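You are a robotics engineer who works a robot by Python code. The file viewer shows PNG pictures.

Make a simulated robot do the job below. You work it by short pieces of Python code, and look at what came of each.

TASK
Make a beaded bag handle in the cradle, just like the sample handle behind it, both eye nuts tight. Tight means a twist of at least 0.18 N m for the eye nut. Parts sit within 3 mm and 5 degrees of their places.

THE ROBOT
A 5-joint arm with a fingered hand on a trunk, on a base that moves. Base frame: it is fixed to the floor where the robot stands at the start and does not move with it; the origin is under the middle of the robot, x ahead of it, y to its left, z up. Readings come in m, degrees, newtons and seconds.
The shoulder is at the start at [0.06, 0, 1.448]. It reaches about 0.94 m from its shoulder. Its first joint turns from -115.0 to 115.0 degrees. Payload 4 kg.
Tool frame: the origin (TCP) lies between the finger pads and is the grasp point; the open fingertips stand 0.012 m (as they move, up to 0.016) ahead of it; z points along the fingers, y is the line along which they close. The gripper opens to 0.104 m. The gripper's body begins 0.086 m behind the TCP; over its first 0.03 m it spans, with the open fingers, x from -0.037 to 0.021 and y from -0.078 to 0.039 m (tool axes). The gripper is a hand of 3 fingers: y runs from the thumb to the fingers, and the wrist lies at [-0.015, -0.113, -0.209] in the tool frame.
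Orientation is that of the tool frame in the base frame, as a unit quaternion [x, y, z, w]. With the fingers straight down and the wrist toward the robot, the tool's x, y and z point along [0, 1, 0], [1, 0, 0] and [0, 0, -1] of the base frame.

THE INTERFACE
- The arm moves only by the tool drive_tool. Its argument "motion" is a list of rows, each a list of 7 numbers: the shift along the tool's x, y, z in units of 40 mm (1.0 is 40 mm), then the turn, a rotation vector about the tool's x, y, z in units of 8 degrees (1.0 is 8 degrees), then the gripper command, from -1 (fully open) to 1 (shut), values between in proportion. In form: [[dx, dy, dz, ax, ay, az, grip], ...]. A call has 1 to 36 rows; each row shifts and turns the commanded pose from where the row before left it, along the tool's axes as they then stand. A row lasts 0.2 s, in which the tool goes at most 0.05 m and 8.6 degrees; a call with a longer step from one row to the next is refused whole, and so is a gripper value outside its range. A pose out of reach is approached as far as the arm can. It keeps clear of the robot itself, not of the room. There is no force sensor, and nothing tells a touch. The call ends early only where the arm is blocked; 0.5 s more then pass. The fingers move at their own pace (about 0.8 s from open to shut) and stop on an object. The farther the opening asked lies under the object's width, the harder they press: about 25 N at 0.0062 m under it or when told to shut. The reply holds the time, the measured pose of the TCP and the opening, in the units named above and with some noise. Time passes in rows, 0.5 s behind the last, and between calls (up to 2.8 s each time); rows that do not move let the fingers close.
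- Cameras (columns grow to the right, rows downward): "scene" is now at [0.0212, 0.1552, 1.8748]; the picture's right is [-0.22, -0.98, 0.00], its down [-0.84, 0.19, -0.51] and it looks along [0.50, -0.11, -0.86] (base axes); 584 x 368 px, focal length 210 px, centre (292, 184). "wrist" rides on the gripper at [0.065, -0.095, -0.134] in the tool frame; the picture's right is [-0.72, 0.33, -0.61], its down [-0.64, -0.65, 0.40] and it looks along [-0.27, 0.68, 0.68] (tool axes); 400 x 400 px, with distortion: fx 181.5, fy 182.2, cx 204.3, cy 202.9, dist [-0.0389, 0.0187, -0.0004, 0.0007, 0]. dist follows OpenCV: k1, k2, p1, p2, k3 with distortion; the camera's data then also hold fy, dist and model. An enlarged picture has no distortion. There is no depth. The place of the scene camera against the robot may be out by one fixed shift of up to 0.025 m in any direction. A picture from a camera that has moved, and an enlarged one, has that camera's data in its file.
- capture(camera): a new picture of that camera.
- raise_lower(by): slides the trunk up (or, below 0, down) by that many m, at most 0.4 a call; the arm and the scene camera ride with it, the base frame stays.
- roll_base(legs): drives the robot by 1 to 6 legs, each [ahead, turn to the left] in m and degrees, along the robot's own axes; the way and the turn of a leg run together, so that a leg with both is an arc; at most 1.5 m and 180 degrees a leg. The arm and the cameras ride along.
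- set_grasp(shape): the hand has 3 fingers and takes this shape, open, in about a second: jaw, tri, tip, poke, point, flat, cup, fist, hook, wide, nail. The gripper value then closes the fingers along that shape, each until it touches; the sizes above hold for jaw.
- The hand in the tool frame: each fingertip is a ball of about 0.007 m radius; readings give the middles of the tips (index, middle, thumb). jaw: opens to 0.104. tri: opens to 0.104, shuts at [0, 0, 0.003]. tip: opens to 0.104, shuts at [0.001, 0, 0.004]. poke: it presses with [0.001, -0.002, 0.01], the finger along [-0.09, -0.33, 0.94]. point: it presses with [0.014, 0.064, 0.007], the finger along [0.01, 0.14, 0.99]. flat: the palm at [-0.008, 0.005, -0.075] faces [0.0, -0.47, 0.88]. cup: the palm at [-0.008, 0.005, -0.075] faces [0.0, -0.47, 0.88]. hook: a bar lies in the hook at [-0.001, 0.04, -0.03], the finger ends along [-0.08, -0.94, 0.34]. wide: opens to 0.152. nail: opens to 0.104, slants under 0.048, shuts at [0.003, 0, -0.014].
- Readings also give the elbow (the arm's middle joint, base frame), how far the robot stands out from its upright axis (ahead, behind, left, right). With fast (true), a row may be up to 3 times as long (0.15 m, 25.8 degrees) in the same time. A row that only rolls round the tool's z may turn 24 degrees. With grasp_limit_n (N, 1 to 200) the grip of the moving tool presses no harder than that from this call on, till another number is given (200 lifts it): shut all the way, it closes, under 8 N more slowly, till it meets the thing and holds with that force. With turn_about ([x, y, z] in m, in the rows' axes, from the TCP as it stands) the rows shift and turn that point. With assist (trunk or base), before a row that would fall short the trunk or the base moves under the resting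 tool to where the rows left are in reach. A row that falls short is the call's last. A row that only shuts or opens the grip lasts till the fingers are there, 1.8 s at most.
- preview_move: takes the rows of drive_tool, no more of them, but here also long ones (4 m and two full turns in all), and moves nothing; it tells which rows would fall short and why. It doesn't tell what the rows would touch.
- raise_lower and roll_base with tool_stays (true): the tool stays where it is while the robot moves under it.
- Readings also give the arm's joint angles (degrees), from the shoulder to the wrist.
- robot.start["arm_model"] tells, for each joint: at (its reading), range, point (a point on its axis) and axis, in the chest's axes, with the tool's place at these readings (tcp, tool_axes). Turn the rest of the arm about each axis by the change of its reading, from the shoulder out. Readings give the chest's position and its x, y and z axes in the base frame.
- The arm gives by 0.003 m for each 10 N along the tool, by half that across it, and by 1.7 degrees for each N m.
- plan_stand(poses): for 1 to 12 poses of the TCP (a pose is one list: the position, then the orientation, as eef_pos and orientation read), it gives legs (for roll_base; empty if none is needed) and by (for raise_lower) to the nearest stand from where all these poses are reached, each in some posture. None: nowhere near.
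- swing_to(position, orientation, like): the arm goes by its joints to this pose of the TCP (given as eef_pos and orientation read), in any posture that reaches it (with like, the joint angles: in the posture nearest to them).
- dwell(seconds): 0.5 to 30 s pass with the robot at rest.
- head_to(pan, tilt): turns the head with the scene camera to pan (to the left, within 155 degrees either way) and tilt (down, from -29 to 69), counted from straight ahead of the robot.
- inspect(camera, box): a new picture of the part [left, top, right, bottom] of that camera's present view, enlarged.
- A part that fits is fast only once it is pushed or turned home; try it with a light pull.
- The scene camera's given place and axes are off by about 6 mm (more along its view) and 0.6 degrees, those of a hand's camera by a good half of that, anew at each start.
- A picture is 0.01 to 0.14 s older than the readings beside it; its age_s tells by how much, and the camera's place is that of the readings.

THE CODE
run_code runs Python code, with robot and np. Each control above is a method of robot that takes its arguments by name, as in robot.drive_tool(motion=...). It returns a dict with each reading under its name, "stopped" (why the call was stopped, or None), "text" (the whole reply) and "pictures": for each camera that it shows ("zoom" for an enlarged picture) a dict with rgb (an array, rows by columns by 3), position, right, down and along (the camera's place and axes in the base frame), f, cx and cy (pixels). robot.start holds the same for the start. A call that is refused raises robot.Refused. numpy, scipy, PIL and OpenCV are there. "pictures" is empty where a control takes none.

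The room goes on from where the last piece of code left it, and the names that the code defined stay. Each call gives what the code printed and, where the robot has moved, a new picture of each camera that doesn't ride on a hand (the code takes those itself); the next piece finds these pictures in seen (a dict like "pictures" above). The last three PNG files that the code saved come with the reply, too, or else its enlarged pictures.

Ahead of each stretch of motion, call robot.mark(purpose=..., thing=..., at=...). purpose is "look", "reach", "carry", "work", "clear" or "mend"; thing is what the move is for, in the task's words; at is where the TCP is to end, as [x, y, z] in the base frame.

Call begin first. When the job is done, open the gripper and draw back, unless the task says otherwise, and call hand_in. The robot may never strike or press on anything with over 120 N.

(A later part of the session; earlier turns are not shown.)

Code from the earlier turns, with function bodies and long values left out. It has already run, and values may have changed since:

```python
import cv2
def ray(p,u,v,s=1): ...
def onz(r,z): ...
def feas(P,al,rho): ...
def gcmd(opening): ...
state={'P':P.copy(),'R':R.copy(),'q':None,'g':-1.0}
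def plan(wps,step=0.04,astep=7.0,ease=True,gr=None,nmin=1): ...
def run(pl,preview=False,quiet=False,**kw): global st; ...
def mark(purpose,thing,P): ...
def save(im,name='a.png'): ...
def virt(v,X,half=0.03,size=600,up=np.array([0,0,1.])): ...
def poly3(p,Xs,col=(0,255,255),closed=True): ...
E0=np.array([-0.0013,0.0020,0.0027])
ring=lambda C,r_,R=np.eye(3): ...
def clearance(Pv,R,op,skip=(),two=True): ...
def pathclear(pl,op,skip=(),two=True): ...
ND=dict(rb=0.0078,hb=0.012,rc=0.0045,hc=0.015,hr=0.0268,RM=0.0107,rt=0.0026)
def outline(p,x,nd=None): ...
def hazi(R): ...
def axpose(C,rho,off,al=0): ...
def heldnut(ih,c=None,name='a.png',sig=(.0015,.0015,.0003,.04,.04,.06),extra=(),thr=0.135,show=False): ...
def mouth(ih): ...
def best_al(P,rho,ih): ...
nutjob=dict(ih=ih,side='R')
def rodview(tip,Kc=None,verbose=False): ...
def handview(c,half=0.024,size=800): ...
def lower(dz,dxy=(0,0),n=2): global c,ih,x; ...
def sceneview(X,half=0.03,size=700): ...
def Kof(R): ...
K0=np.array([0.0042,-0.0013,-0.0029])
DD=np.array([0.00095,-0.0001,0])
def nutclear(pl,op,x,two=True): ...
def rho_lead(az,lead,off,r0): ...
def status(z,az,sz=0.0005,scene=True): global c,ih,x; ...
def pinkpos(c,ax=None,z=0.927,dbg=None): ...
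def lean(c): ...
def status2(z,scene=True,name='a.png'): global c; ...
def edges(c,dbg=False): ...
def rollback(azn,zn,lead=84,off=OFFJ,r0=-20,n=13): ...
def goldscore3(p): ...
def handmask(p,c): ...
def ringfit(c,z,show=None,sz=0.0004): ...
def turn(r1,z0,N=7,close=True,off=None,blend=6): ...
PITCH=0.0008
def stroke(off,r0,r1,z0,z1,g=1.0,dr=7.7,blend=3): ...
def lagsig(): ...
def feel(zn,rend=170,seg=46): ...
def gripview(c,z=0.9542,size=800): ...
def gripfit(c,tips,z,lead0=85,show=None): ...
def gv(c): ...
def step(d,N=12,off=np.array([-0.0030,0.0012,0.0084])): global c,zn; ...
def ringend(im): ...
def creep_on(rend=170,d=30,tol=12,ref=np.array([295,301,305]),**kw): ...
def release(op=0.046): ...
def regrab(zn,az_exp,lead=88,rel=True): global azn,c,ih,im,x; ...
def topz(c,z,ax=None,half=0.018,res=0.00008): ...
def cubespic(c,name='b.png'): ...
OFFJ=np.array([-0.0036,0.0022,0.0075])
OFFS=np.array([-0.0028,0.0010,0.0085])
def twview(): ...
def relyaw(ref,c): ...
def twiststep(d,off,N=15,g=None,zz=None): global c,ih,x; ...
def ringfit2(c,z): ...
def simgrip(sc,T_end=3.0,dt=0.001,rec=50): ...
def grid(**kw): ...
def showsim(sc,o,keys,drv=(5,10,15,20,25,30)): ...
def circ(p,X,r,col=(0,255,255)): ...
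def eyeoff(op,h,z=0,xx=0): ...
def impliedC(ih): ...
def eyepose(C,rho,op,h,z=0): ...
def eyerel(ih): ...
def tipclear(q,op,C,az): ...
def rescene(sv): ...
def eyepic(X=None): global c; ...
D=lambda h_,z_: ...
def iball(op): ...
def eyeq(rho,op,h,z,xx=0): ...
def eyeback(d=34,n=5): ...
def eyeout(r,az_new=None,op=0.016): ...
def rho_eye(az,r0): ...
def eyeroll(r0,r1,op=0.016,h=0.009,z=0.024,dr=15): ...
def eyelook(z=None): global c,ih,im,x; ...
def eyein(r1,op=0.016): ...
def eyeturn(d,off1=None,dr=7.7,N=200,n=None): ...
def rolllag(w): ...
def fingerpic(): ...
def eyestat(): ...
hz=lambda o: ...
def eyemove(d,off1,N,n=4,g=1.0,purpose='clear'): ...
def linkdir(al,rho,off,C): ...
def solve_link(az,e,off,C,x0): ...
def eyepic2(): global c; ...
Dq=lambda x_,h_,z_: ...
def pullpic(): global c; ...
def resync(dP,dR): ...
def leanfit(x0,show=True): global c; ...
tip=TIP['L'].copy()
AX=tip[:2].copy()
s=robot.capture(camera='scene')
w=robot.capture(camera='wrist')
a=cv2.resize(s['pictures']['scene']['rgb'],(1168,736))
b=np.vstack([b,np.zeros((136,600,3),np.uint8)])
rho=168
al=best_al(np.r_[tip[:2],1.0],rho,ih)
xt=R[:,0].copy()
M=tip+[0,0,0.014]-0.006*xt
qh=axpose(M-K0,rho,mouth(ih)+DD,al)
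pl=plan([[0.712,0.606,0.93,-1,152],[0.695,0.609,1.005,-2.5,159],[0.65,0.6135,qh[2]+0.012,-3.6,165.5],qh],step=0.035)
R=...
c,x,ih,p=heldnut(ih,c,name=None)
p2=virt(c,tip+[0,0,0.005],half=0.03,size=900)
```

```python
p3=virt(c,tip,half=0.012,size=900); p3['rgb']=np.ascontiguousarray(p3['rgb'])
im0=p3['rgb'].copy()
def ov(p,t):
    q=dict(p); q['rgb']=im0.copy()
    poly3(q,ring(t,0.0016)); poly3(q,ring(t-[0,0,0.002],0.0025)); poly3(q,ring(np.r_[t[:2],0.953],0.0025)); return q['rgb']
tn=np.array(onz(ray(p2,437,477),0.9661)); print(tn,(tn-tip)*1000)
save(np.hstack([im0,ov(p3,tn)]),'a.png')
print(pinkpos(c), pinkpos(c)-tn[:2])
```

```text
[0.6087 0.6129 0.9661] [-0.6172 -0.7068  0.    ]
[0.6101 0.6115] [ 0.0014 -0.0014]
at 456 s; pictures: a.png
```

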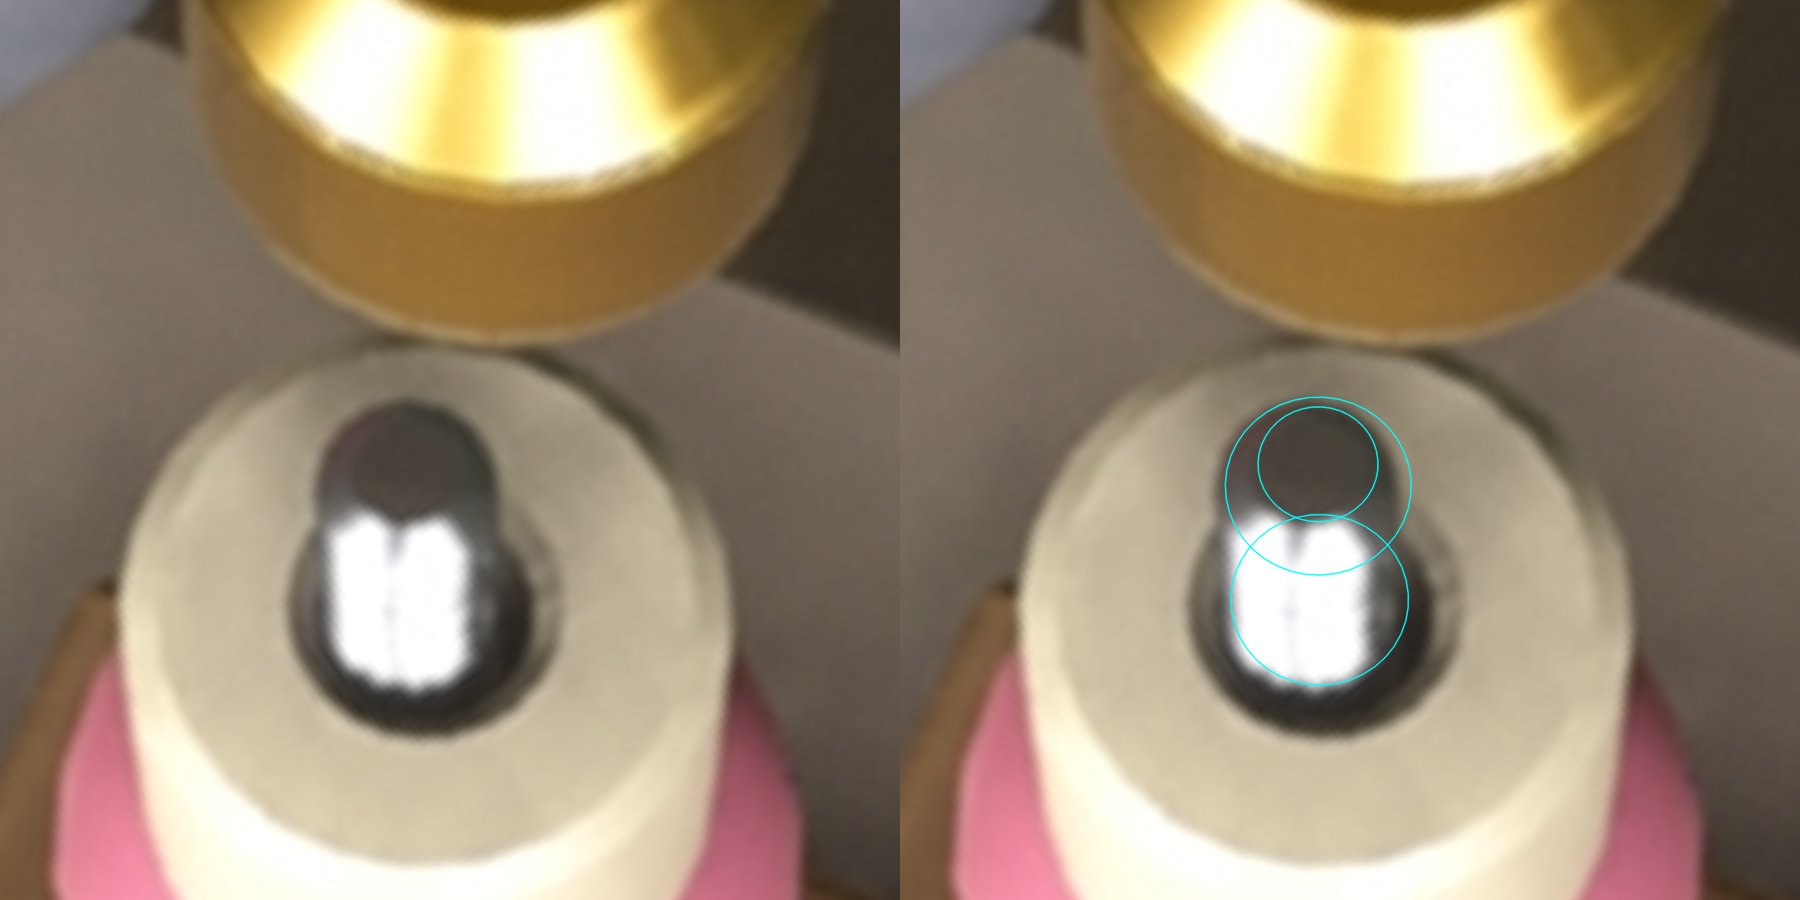

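```python
tip=np.array(onz(ray(p3,407,463),0.9661)); AX=tip[:2].copy(); print(tip)
PINK0=pinkpos(c)
Kc=c['tool'][0]+c['tool'][1]@E0-state['P']; d=tip+[0,0,0.003]-x[:3]; print(d*1000,Kc)
HV=[handview(c)]
q=state['q'].copy(); qa=q+[d[0]*0.85,d[1]*0.85,d[2]*0.45,0,0]; qb=q+[d[0],d[1],d[2],0,0]
mark('carry','left eye nut',qb[:3]); run([(qa,1.0),(qb,1.0)])
c=rodview(tip,Kc); c,x,ih,p=heldnut(ih,c,name=None,sig=(.0015,.0015,.0001,.04,.04,.06))
print('mouth - tip',(x[:3]-tip)*1000,'true TCP - cmd',(c['tool'][0]+c['tool'][1]@E0-state['P'])*1000, 'pink',(pinkpos(c)-PINK0)*1000)
p2=virt(c,tip+[0,0,0.005],half=0.03,size=900); p2['rgb']=np.ascontiguousarray(p2['rgb']); 
poly3(p2,ring(tip,0.002)); poly3(p2,ring(np.r_[tip[:2],0.953],0.0077)); HV.append(handview(c))
save(np.hstack([cv2.resize(p['rgb'],(900,900)),p2['rgb']]),'a.png')
```

```text
[0.6084 0.6128 0.9661]
[  0.1439  -6.805  -11.7954] [ 0.0053 -0.0041 -0.0021]
t 457.1 rows 2 stopped None P [0.605  0.6143 0.9977] err mm [ 3.1937 -1.6085 -2.1532] ang [-0.06  0.41  0.03] open 0.02
pnp [-0.72  0.02 -0.02] [-0.001  0.053 -0.068] res [0.1 0.  1.4 0.1 0.2 1.3 2.3]
slip [-0.09  0.03  0.01] tilt [ 0.2 -0.2] az 18.1 vs hand -1.5 q 0.76 ring in tool [-0.53  0.72  3.53] axis [-0.014 -0.539 -0.842] open 0.02
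mouth - tip [-0.018  -0.392   3.0266] true TCP - cmd [ 5.4773 -4.5742 -2.1172] pink [0.1023 0.2359]
at 457 s; pictures: scene, a.png
```

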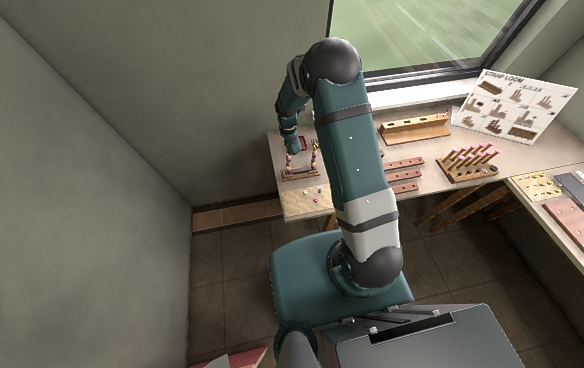

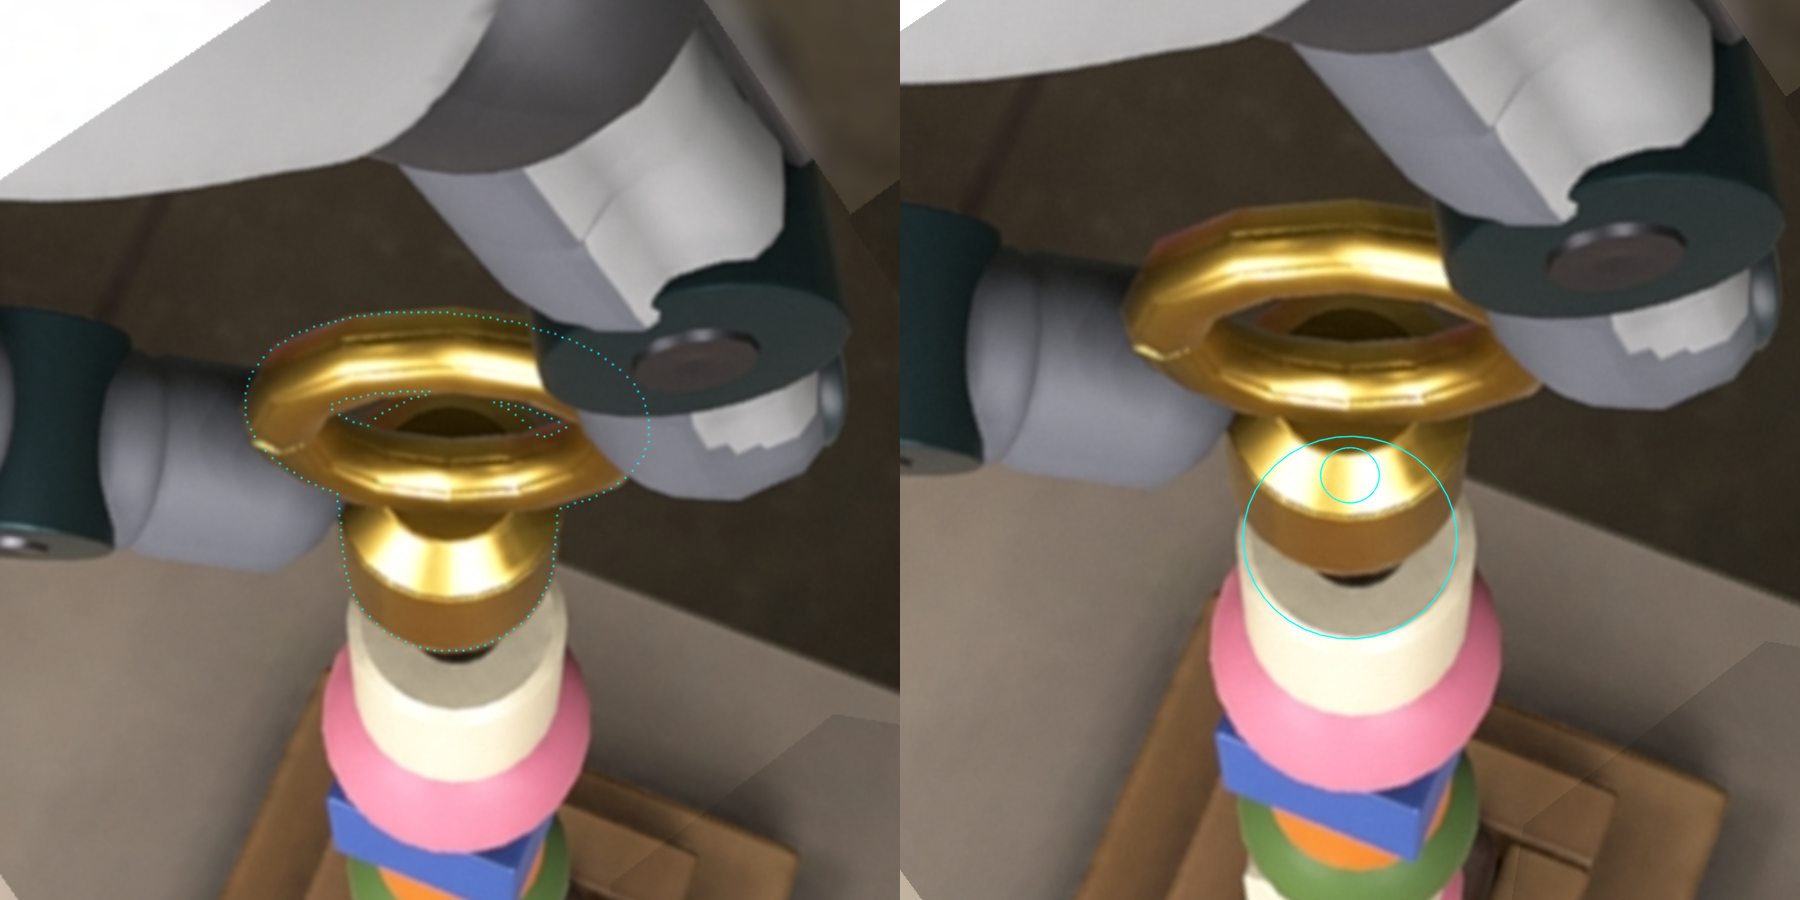

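```python
Kc=c['tool'][0]+c['tool'][1]@E0-state['P']
lower(0.0075,(0,0.0006),n=3)
```

```text
t 457.9 rows 3 stopped None P [0.6051 0.6143 0.9909] err mm [ 3.3303 -2.2451 -1.4532] ang [ 0.01  0.27 -0.03] open 0.0195
pnp [-0.41  0.54 -0.24] [ 0.047  0.01  -0.033] res [0.1 0.  1.4 0.  0.3 1.2 2.  1.8 2.2]
slip [ 1.03 -0.56  0.  ] tilt [-1.3 -1.7] az 16.6 vs hand -3.0 q 0.71 ring in tool [-0.5   0.42  3.74] axis [-0.048 -0.524 -0.85 ] open 0.0195
mouth - tip [ 1.6072 -0.3241 -4.4309] true TCP - cmd [ 6.0709 -4.5524 -2.0755] [[0.0001, 0.0148, 0.0041], [-0.0081, -0.0035, -0.0571], [0.0003, -0.0178, 0.0037]]
at 458 s; pictures: scene, a.png
```

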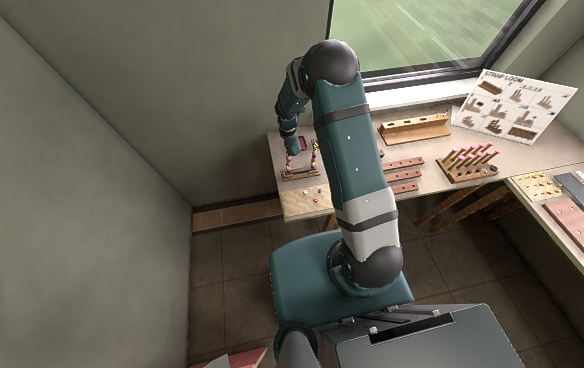

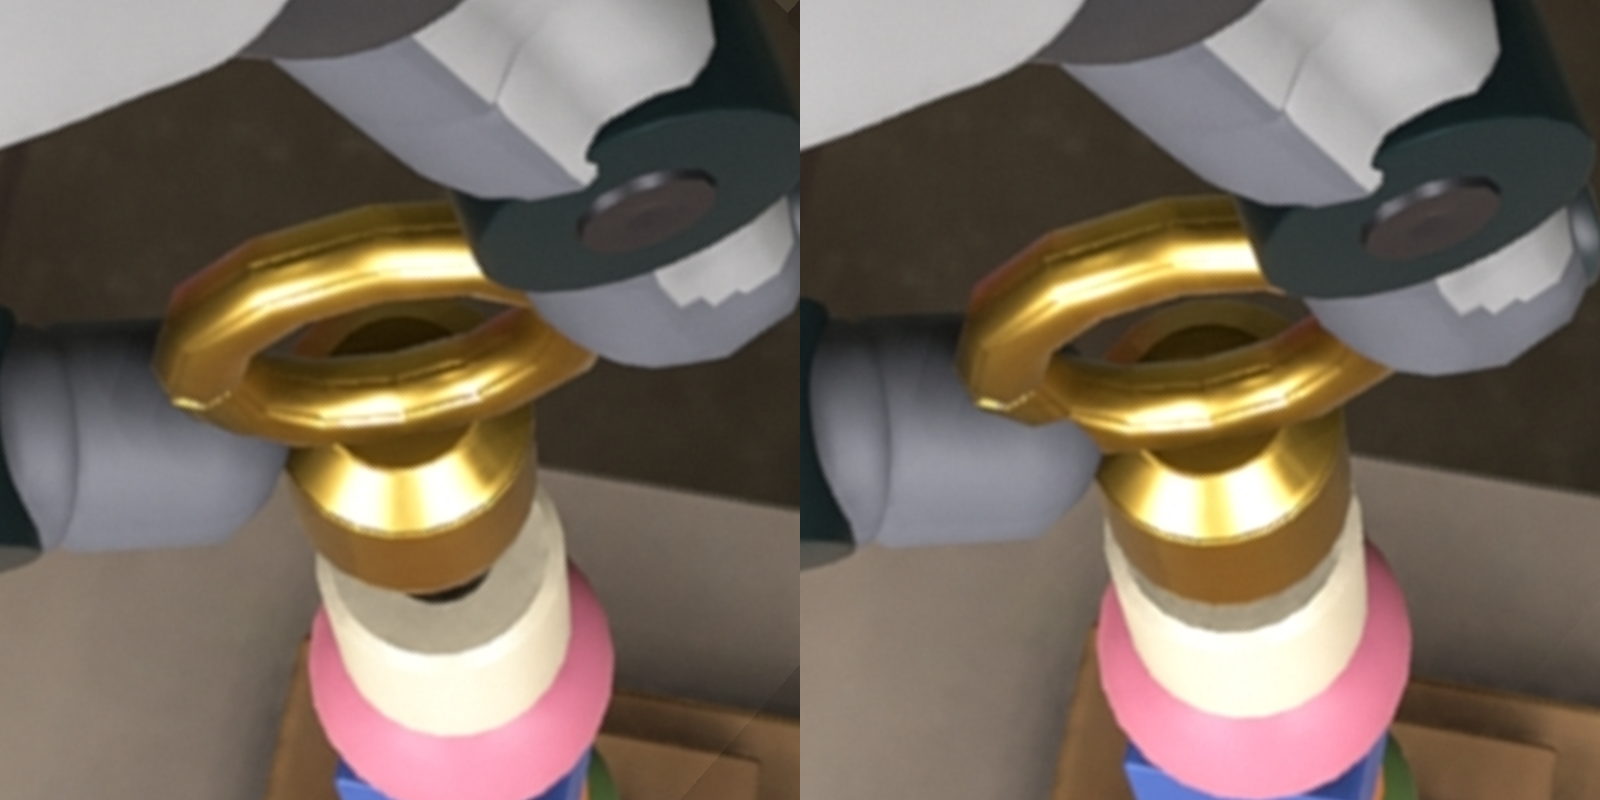

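```python
print('lean',lean(c)*1000)
p2=virt(c,tip+[0,0,-0.005],half=0.03,size=900); p2['rgb']=np.ascontiguousarray(p2['rgb']); p2['rgb']=np.ascontiguousarray(outline(p2,x))
poly3(p2,ring(np.r_[tip[:2],0.953],0.0077))
sc,ps=sceneview(np.r_[tip[:2],0.955],half=0.035,size=900); poly3(ps,np.array([np.r_[AX,0.99],np.r_[AX,0.9]]))
save(np.hstack([p2['rgb'],ps['rgb']]),'a.png')
```

```text
lean [0.9732 0.237 ]
at 458 s; pictures: a.png
```

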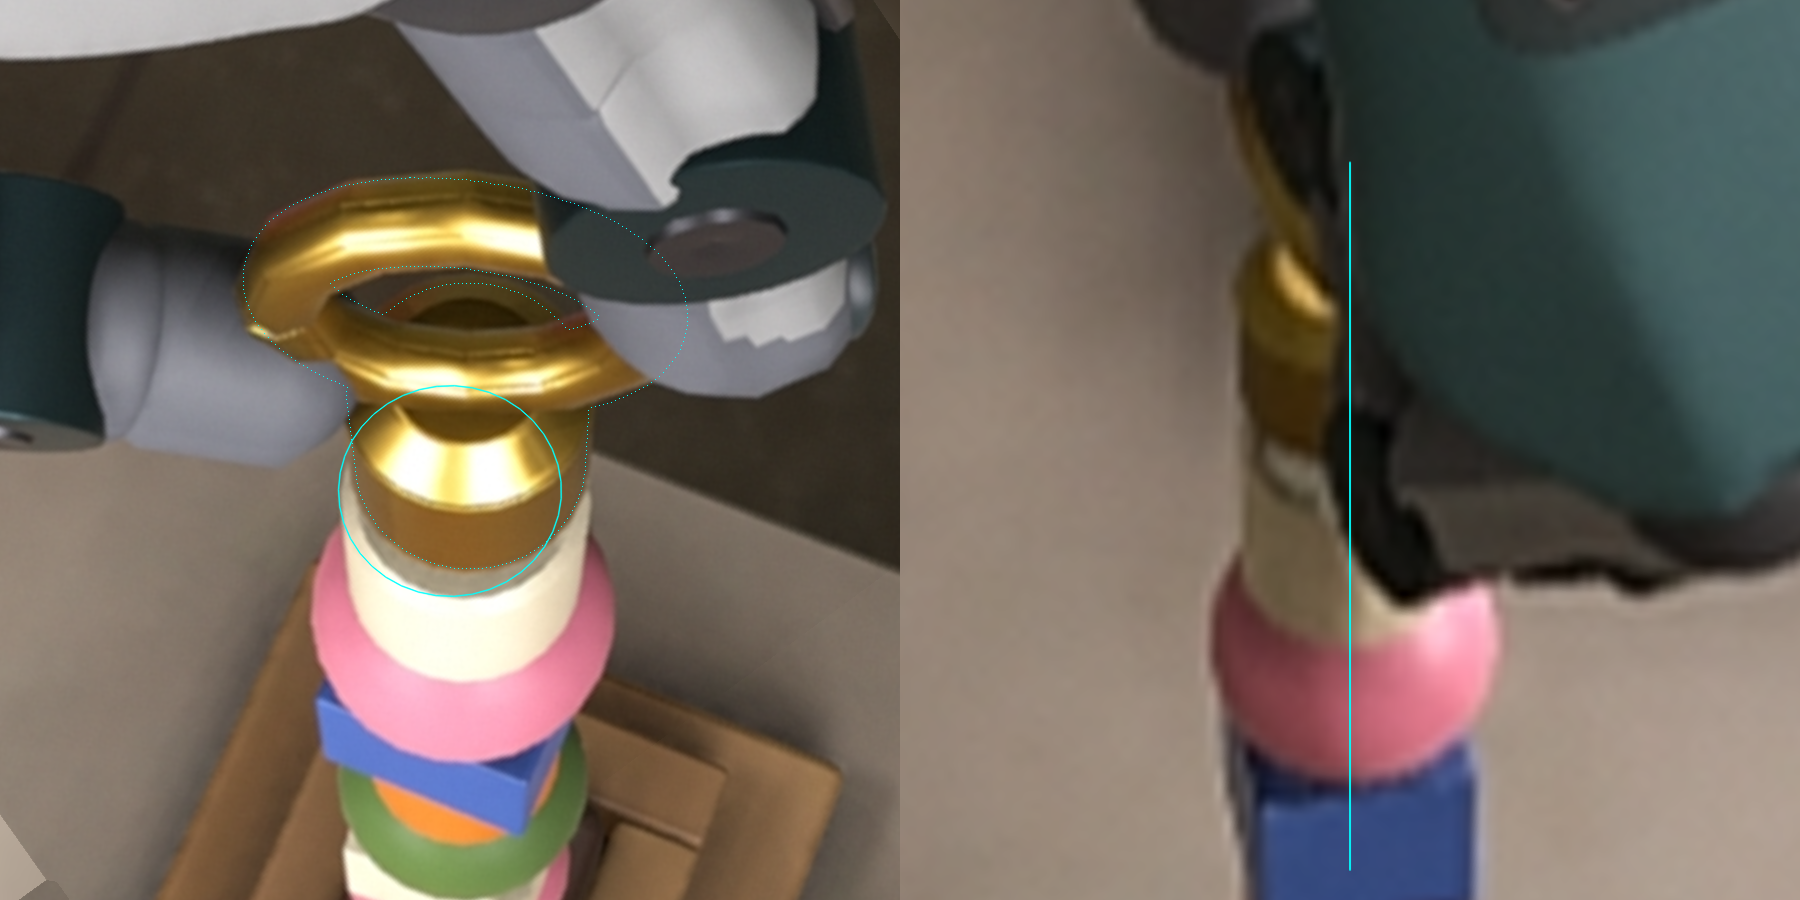

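```python
lower(0.0045,(-0.0009,0.0002),n=2); print('lean',lean(c)*1000)
```

```text
t 458.8 rows 2 stopped None P [0.6021 0.6159 0.9862] err mm [ 1.2214 -0.8337 -1.6532] ang [ 0.01  0.27 -0.06] open 0.0196
pnp [-0.55  1.02  0.32] [ 0.04   0.075 -0.078] res [0.2 0.1 1.5 0.1 0.2 0.2 1.2 2.2]
slip [-0.25  0.11  0.  ] tilt [-0.  -1.4] az 15.8 vs hand -3.7 q 0.71 ring in tool [-0.08  0.61  3.59] axis [-0.024 -0.523 -0.852] open 0.0196
mouth - tip [-0.4472  0.8682 -8.406 ] true TCP - cmd [ 5.1631 -3.6481 -1.5542] [[0.0001, 0.0148, 0.0041], [-0.0081, -0.0035, -0.0571], [0.0003, -0.0178, 0.0037]]
lean [-3.1721  1.933 ]
at 459 s; pictures: scene, a.png
```

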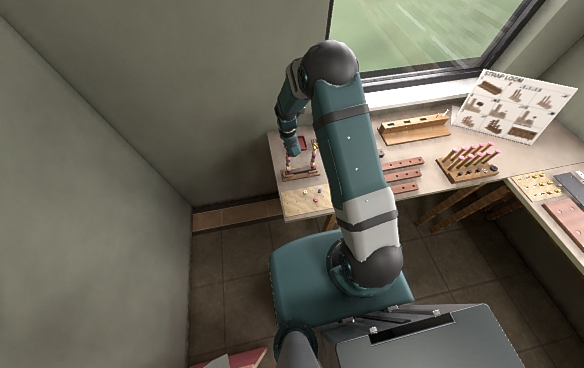

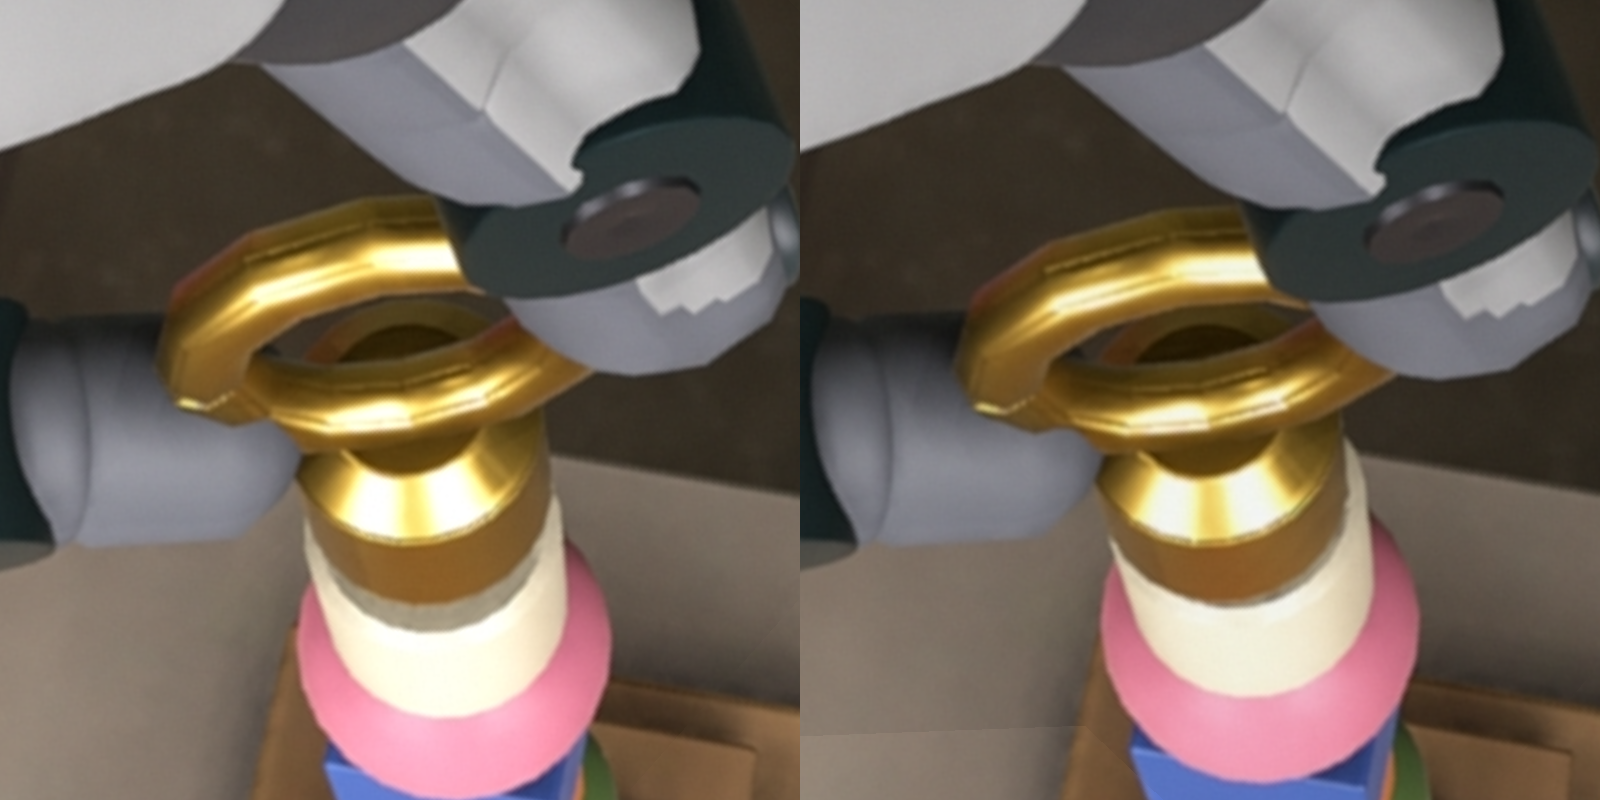

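```python
zn=0.957
q=state['q'].copy(); C=np.r_[AX,zn+ND['hr']]
e0=q-axpose(C-K0,q[4],ih['c']+DD,q[3]); print(e0)
def upq(rho,dz,s):
    qq=axpose(C-K0+[0,0,dz],rho,(1-s)*ih['c']+s*OFFJ+DD,q[3]*(1-s)); return qq+e0*(1-s)
pl=[(q+[0,0,0.0005,0,0],gcmd(0.038)),(q+[0,0,0.004,0,0],gcmd(0.038)),(upq(163,0.016,0.3),gcmd(0.04)),(upq(156,0.028,0.7),gcmd(0.04)),(upq(149,0.033,1),gcmd(0.04))]
print(nutclear(pl,0.038,x,two=False))
mark('clear','left eye nut',pl[-1][0][:3]); run(pl)
st=robot.set_grasp(shape='jaw'); state['g']=-1.0
c=rodview(tip,Kof(state['R'])); x,ih,im,pA,sA=ringfit(c,zn,sz=0.001); print(edges(c),'lean',lean(c)*1000,'K err',((c['tool'][0]+c['tool'][1]@E0-state['P']-Kof(state['R']))*1000).round(1))
sc,ps=sceneview(np.r_[tip[:2],0.96],half=0.035,size=700); ps['rgb']=outline(ps,x)
save(np.hstack([im,ps['rgb']]),'a.png')
```

```text
[-0.0016 -0.0001 -0.0006  0.      0.    ]
[4.6, 5.1, 2.8, 7.8, 12.0]
t 461.3 rows 5 stopped None P [0.6054 0.6094 1.0231] err mm [ 1.8676 -3.4132 -2.3168] ang [0.08 0.15 0.18] open 0.0397
pnp [-0.02  0.63  0.13] [ 0.036  0.018 -0.032] res [0.1 0.1 1.5 0.1 0.1 2.4 1.4 2.4 1.4 1.6]
nut [-0.13  0.73  2.31] az 20.7 lead 16.7 q 0.6 ring in tool [-4.6 22.4 34.6]
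(np.float64(0.9345999999999987), np.float64(0.9573999999999961), np.float64(22.79999999999749)) lean [0.3041 1.7239] K err [ 0.5 -0.3  0.1]
at 466 s; pictures: scene, a.png
```

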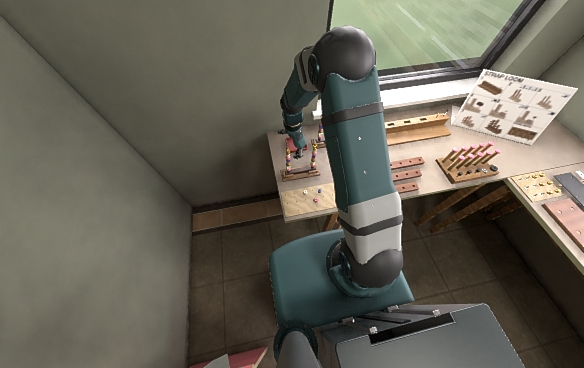

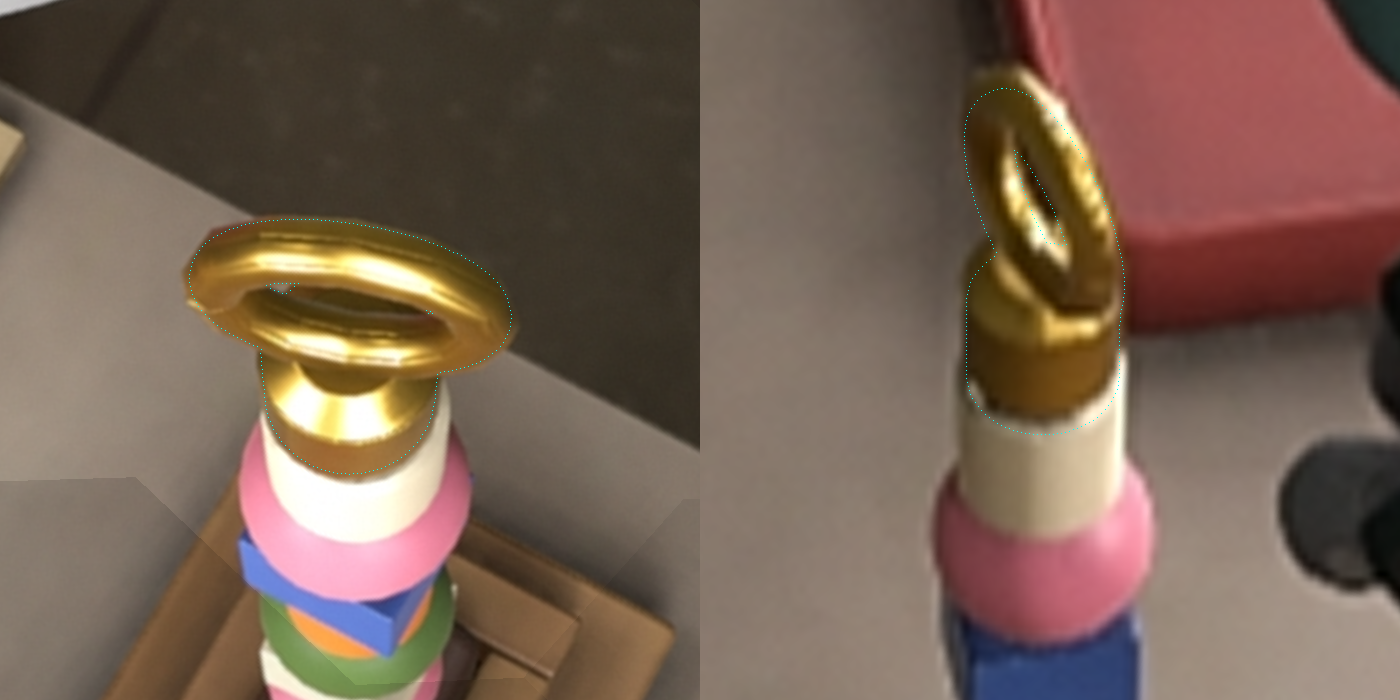

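```python
AX=np.array([0.6084,0.6133]); tip=np.r_[AX,0.9661]; azn=np.degrees(x[5]); zn=0.957; PINK0=pinkpos(c)
r1=rho_lead(azn,88,OFFJ,-100); q=state['q'].copy(); print(r1)
e0=q-axpose(np.r_[AX,zn+ND['hr']]-K0,q[4],OFFJ+DD,0); n=int(np.ceil(abs(r1-q[4])/14)); pl=[]
for i in range(1,n+1):
    t=i/n; s=t*t*(3-2*t)*0.5+0.5*t; qq=axpose(np.r_[AX,zn+ND['hr']]-K0,q[4]+(r1-q[4])*s,OFFJ+DD,0); w_=np.clip((t-0.15)/0.65,0,1); qq[:3]+=e0[:3]*(1-w_*w_*(3-2*w_)); pl.append((qq,gcmd(0.046) if i<n-1 else gcmd(0.026)))
print(nutclear(pl,0.046,x)); print(pathclear(pl,0.046,skip=('stackL','rodL')))
print(run(pl,preview=True))
```

```text
-97.10033583378309
[12.8, 13.3, 14.0, 14.6, 15.1, 15.9, 14.1, 10.7, 7.8, 6.7, 7.7, 7.4, 8.4, 10.0, 11.0, 11.0, 11.0, 11.0]
[(47.2, 'nutR', 'f'), (73.4, 'rodR', 'f'), (76.6, 'stackR', 'f'), (150.1, 'cradle', 'f'), (172.1, 'plate', 'f')]
every row is in reach
fingertips at the last pose, as now bent (base frame): [[0.834, 0.275, 0.955], [0.851, 0.275, 0.952], [0.822, 0.185, 1.026]]
at 468 s; pictures: scene
```

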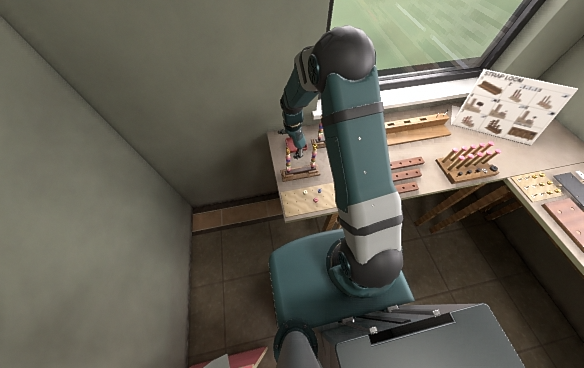

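```python
mark('reach','left eye nut',pl[-1][0][:3]); run(pl,fast=True)
c=rodview(tip,Kof(state['R'])); x,ih,im,pB,sB=ringfit(c,zn); print(edges(c),'lean',lean(c)*1000,'K err',((c['tool'][0]+c['tool'][1]@E0-state['P']-Kof(state['R']))*1000).round(1),st['fingertips'])
sc,ps=sceneview(np.r_[tip[:2],0.96],half=0.035,size=700); ps['rgb']=outline(ps,x)
save(np.hstack([im,ps['rgb']]),'a.png')
```

```text
t 472.4 rows 18 stopped None P [0.6042 0.6179 0.9915] err mm [ 3.4245 -1.0558 -0.9168] ang [ 0.08 -0.22  0.17] open 0.0289
pnp [ 0.4   0.62 -0.66] [ 0.084 -0.001  0.067] res [0.3 0.2 1.5 0.2 0.  1.  0.2 0.2 0.  0.3 1.4 1.6 0.4 0.5 0.3 0.3]
nut [0.82 0.16 2.9 ] az 16.1 lead 92.6 q 0.59 ring in tool [-2.9  1.9  7.5]
(np.float64(0.9372999999999984), np.float64(0.9577999999999961), np.float64(20.49999999999774)) lean [-2.1566 -0.9602] K err [ 1.4  0.6 -0.2] [[0.0067, 0.0196, 0.0042], [-0.0114, 0.0212, 0.0042], [-0.0001, -0.0192, 0.0022]]
at 472 s; pictures: scene, a.png
```

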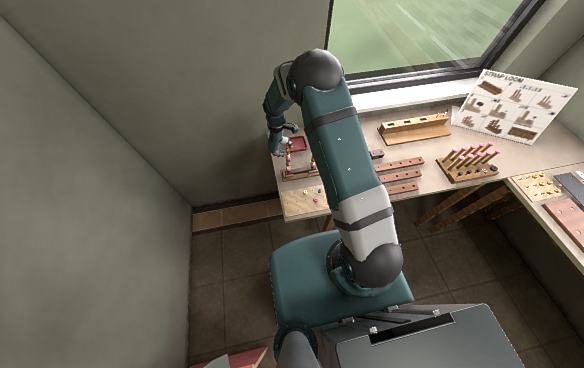

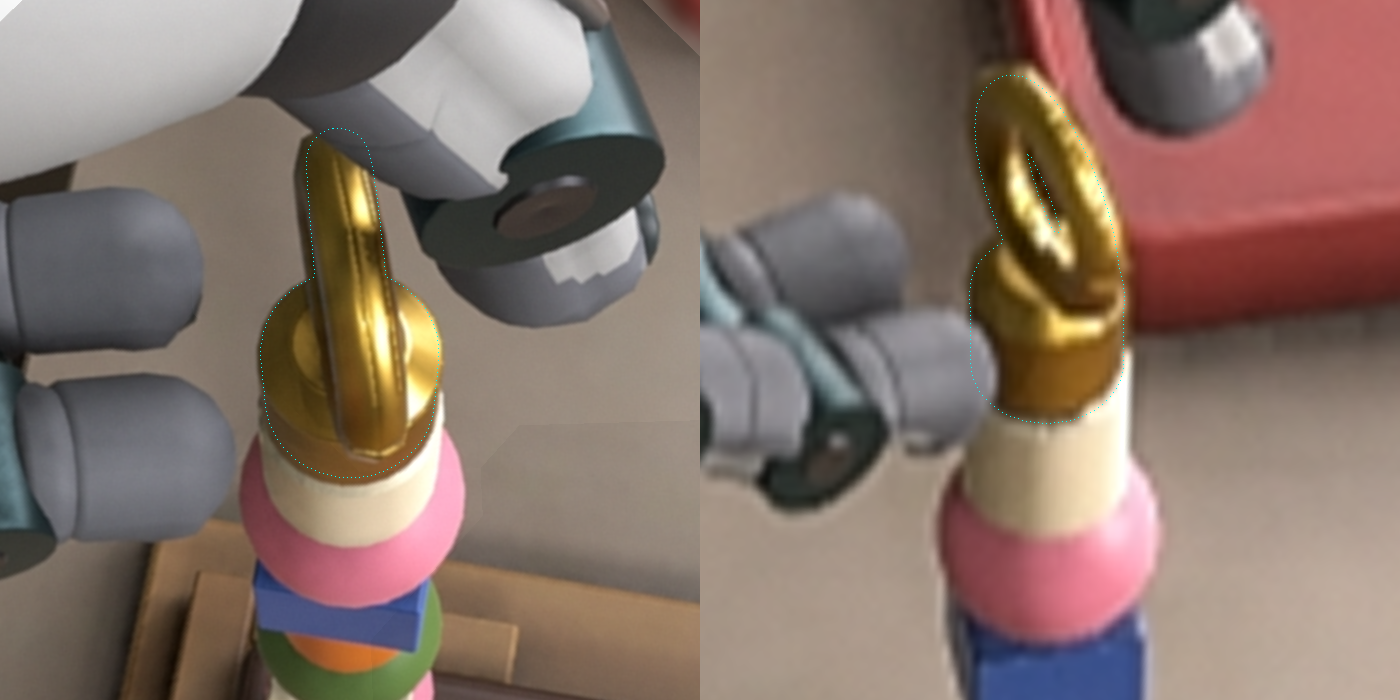

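```python
AX=np.array([0.6084,0.6137]); tip=np.r_[AX,0.9661]; K0=K0+np.array([0.0009,0.0003,0]); print(K0)
xt=state['R'][:,0]; q=state['q'].copy(); qs=q.copy(); qs[:3]+=0.0026*xt
print((qs-axpose(np.r_[AX,zn+ND['hr']]-K0,q[4],OFFJ+DD,0))*1000)
sv=dict(state); state['q']=qs.copy(); r1=35; z1=zn-PITCH*(r1-q[4])/360; pl=stroke(OFFS,q[4],r1,zn,z1,blend=6); state.update(sv)
mark('work','left eye nut',pl[-1][0][:3]); run([(qs,gcmd(0.018)),(qs,1.0)]+pl,grasp_limit_n=10); zn=z1; TOT=r1-q[4]
status2(zn)
```

```text
[ 0.0051 -0.0035 -0.0029]
[-1.5624 -0.9299  0.      0.      0.    ]
t 477.0 rows 20 stopped None P [0.6113 0.615  0.9916] err mm [ 3.6022 -0.8748 -0.5997] ang [-0.01  0.09 -0.06] open 0.006
pnp [-0.07  0.79 -0.24] [ 0.064 -0.024 -0.052] res [0.1 1.2 0.3 0.1 0. ]
rho 35.0 hand az -31.4 lean [-2.   0.6] ring in tool [-3.8 -1.  10.2] tips [[0.0061, 0.0037, 0.0029], [-0.0112, 0.0095, 0.0035], [0.0005, -0.0136, 0.0033]] open 0.006 K err [1.  0.8 0.2]
at 477 s; pictures: scene, a.png
```

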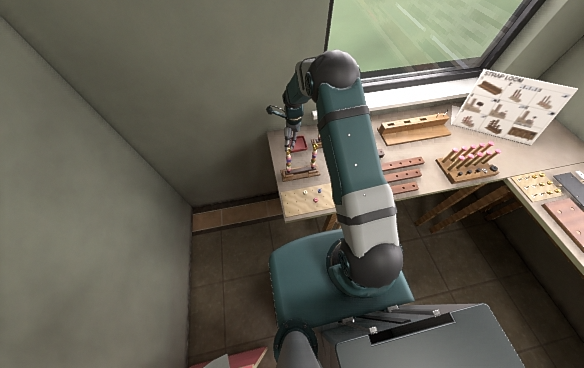

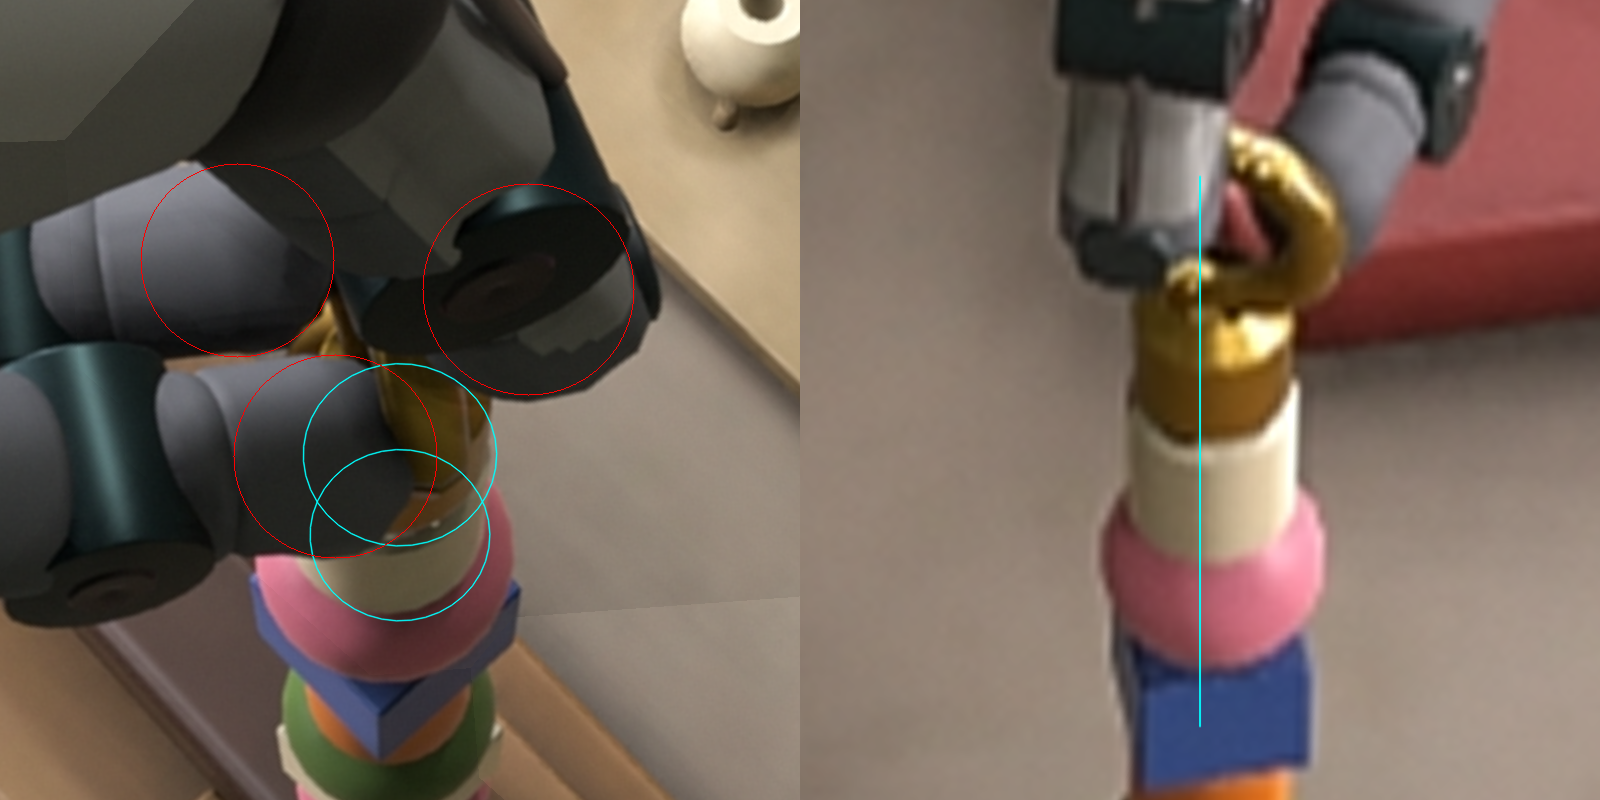

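```python
PINK0=AX.copy()
r0=state['q'][4]; zn=turn(170,zn,N=10,close=False); TOT+=170-r0
status2(zn,name='b.png')
```

```text
t 481.1 rows 18 stopped None P [0.6021 0.6133 0.9903] err mm [ 2.4113 -1.4556 -1.5997] ang [-0.15  0.44 -0.22] open 0.0067
pnp [-0.64 -0.23  0.51] [-0.046  0.092 -0.087] res [0.1 0.2 1.5 0.2 0.1 0.6 1.4 1.3 2.5]
rho 170.0 hand az -162.1 lean [1.4 1.2] ring in tool [-3.5 -0.1 10.1] tips [[0.0057, 0.0047, 0.0034], [-0.0112, 0.0095, 0.0035], [-0.0016, -0.0137, 0.0029]] open 0.0067 K err [-0.1 -0.8  0.7]
at 481 s; pictures: scene, b.png
```

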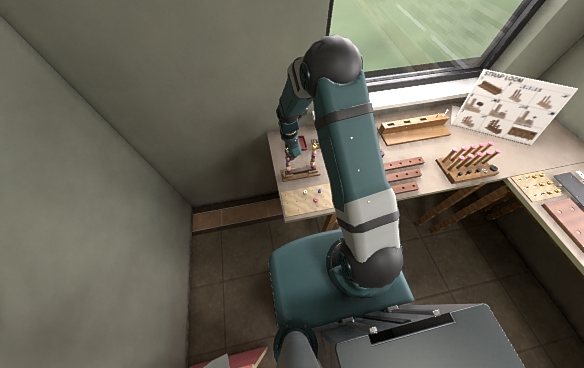

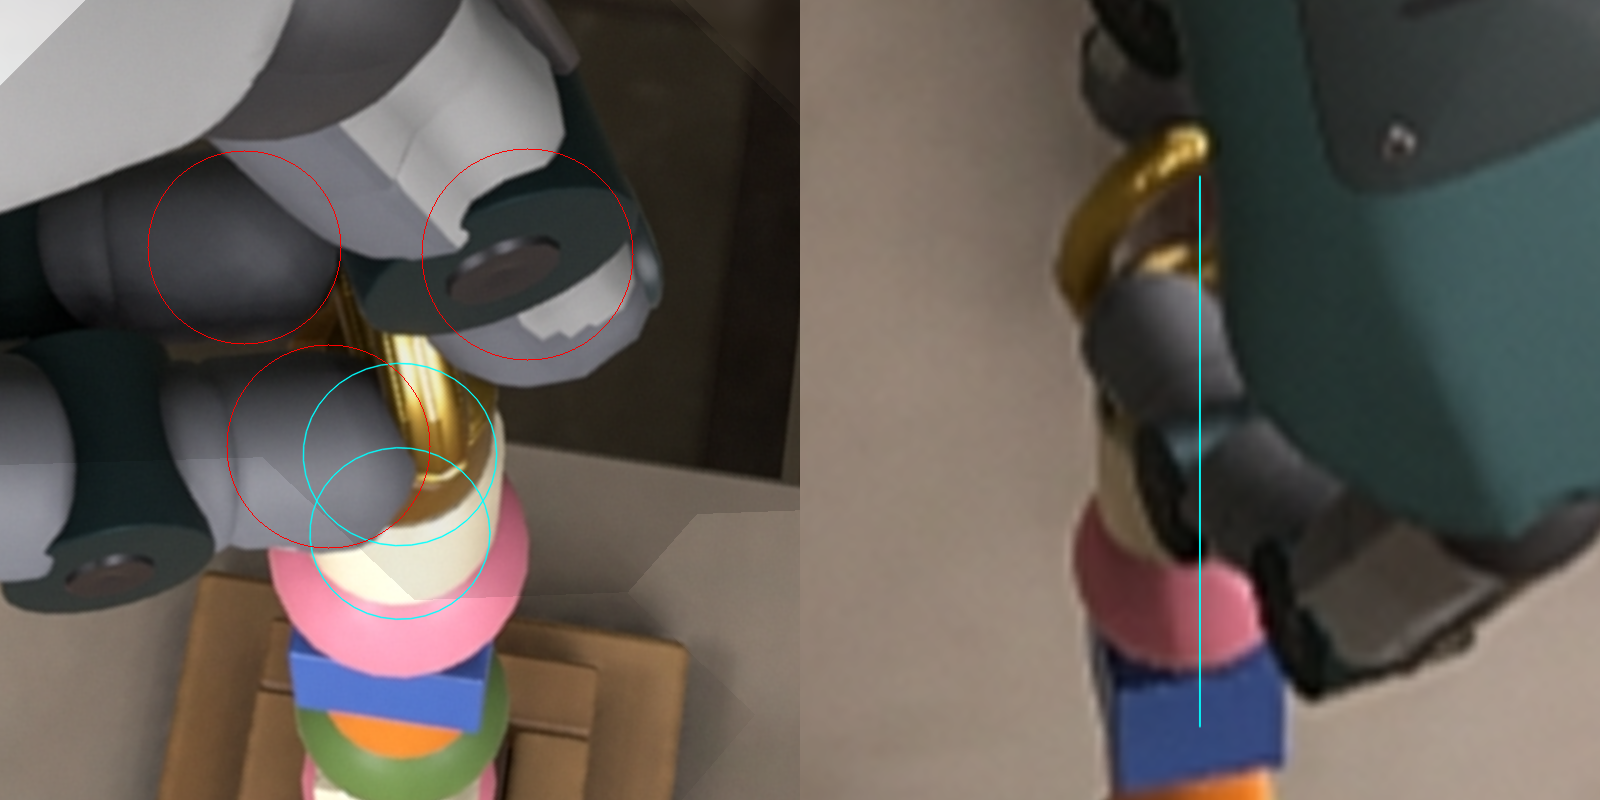

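```python
VW=[]; ok=regrab(zn,hazi(c['tool'][1])-88); print(ok,state['q'],'K err',((c['tool'][0]+c['tool'][1]@E0-state['P']-Kof(state['R']))*1000).round(1),zn)
```

```text
pnp [-0.58  0.28 -0.26] [ 0.009  0.039 -0.12 ] res [0.2 0.  1.5 0.1 0.2 0.1 0.6 1.6 1.5 2.5]
nut [ 0.03 -0.04  2.2 ] az -66.1 lead 84.2 q 0.61 ring in tool [-2.3  3.  11. ]
t 485.4 rows 14 stopped None P [0.6072 0.6186 0.9888] err mm [ 2.2234 -2.1618 -3.0232] ang [0.01 0.31 0.12] open 0.0297
pnp [-0.19 -0.29 -0.51] [0.087 0.008 0.055] res [0.4 0.2 1.1 0.3 0.5 0.3 0.1 0.3]
nut [ 1.24 -0.57  2.27] az -69.7 lead 92.1 q 0.55 ring in tool [-3.8  2.4  6.5]
edges 21.1 22.0 mean 21.55 nut edge z 0.9561 cream edge z 0.9345
True [  0.6049   0.6207   0.9918   0.     -14.7881] K err [ 0.5 -0.7 -0.9] 0.9564064436981471
at 485 s; pictures: scene, a.png
```

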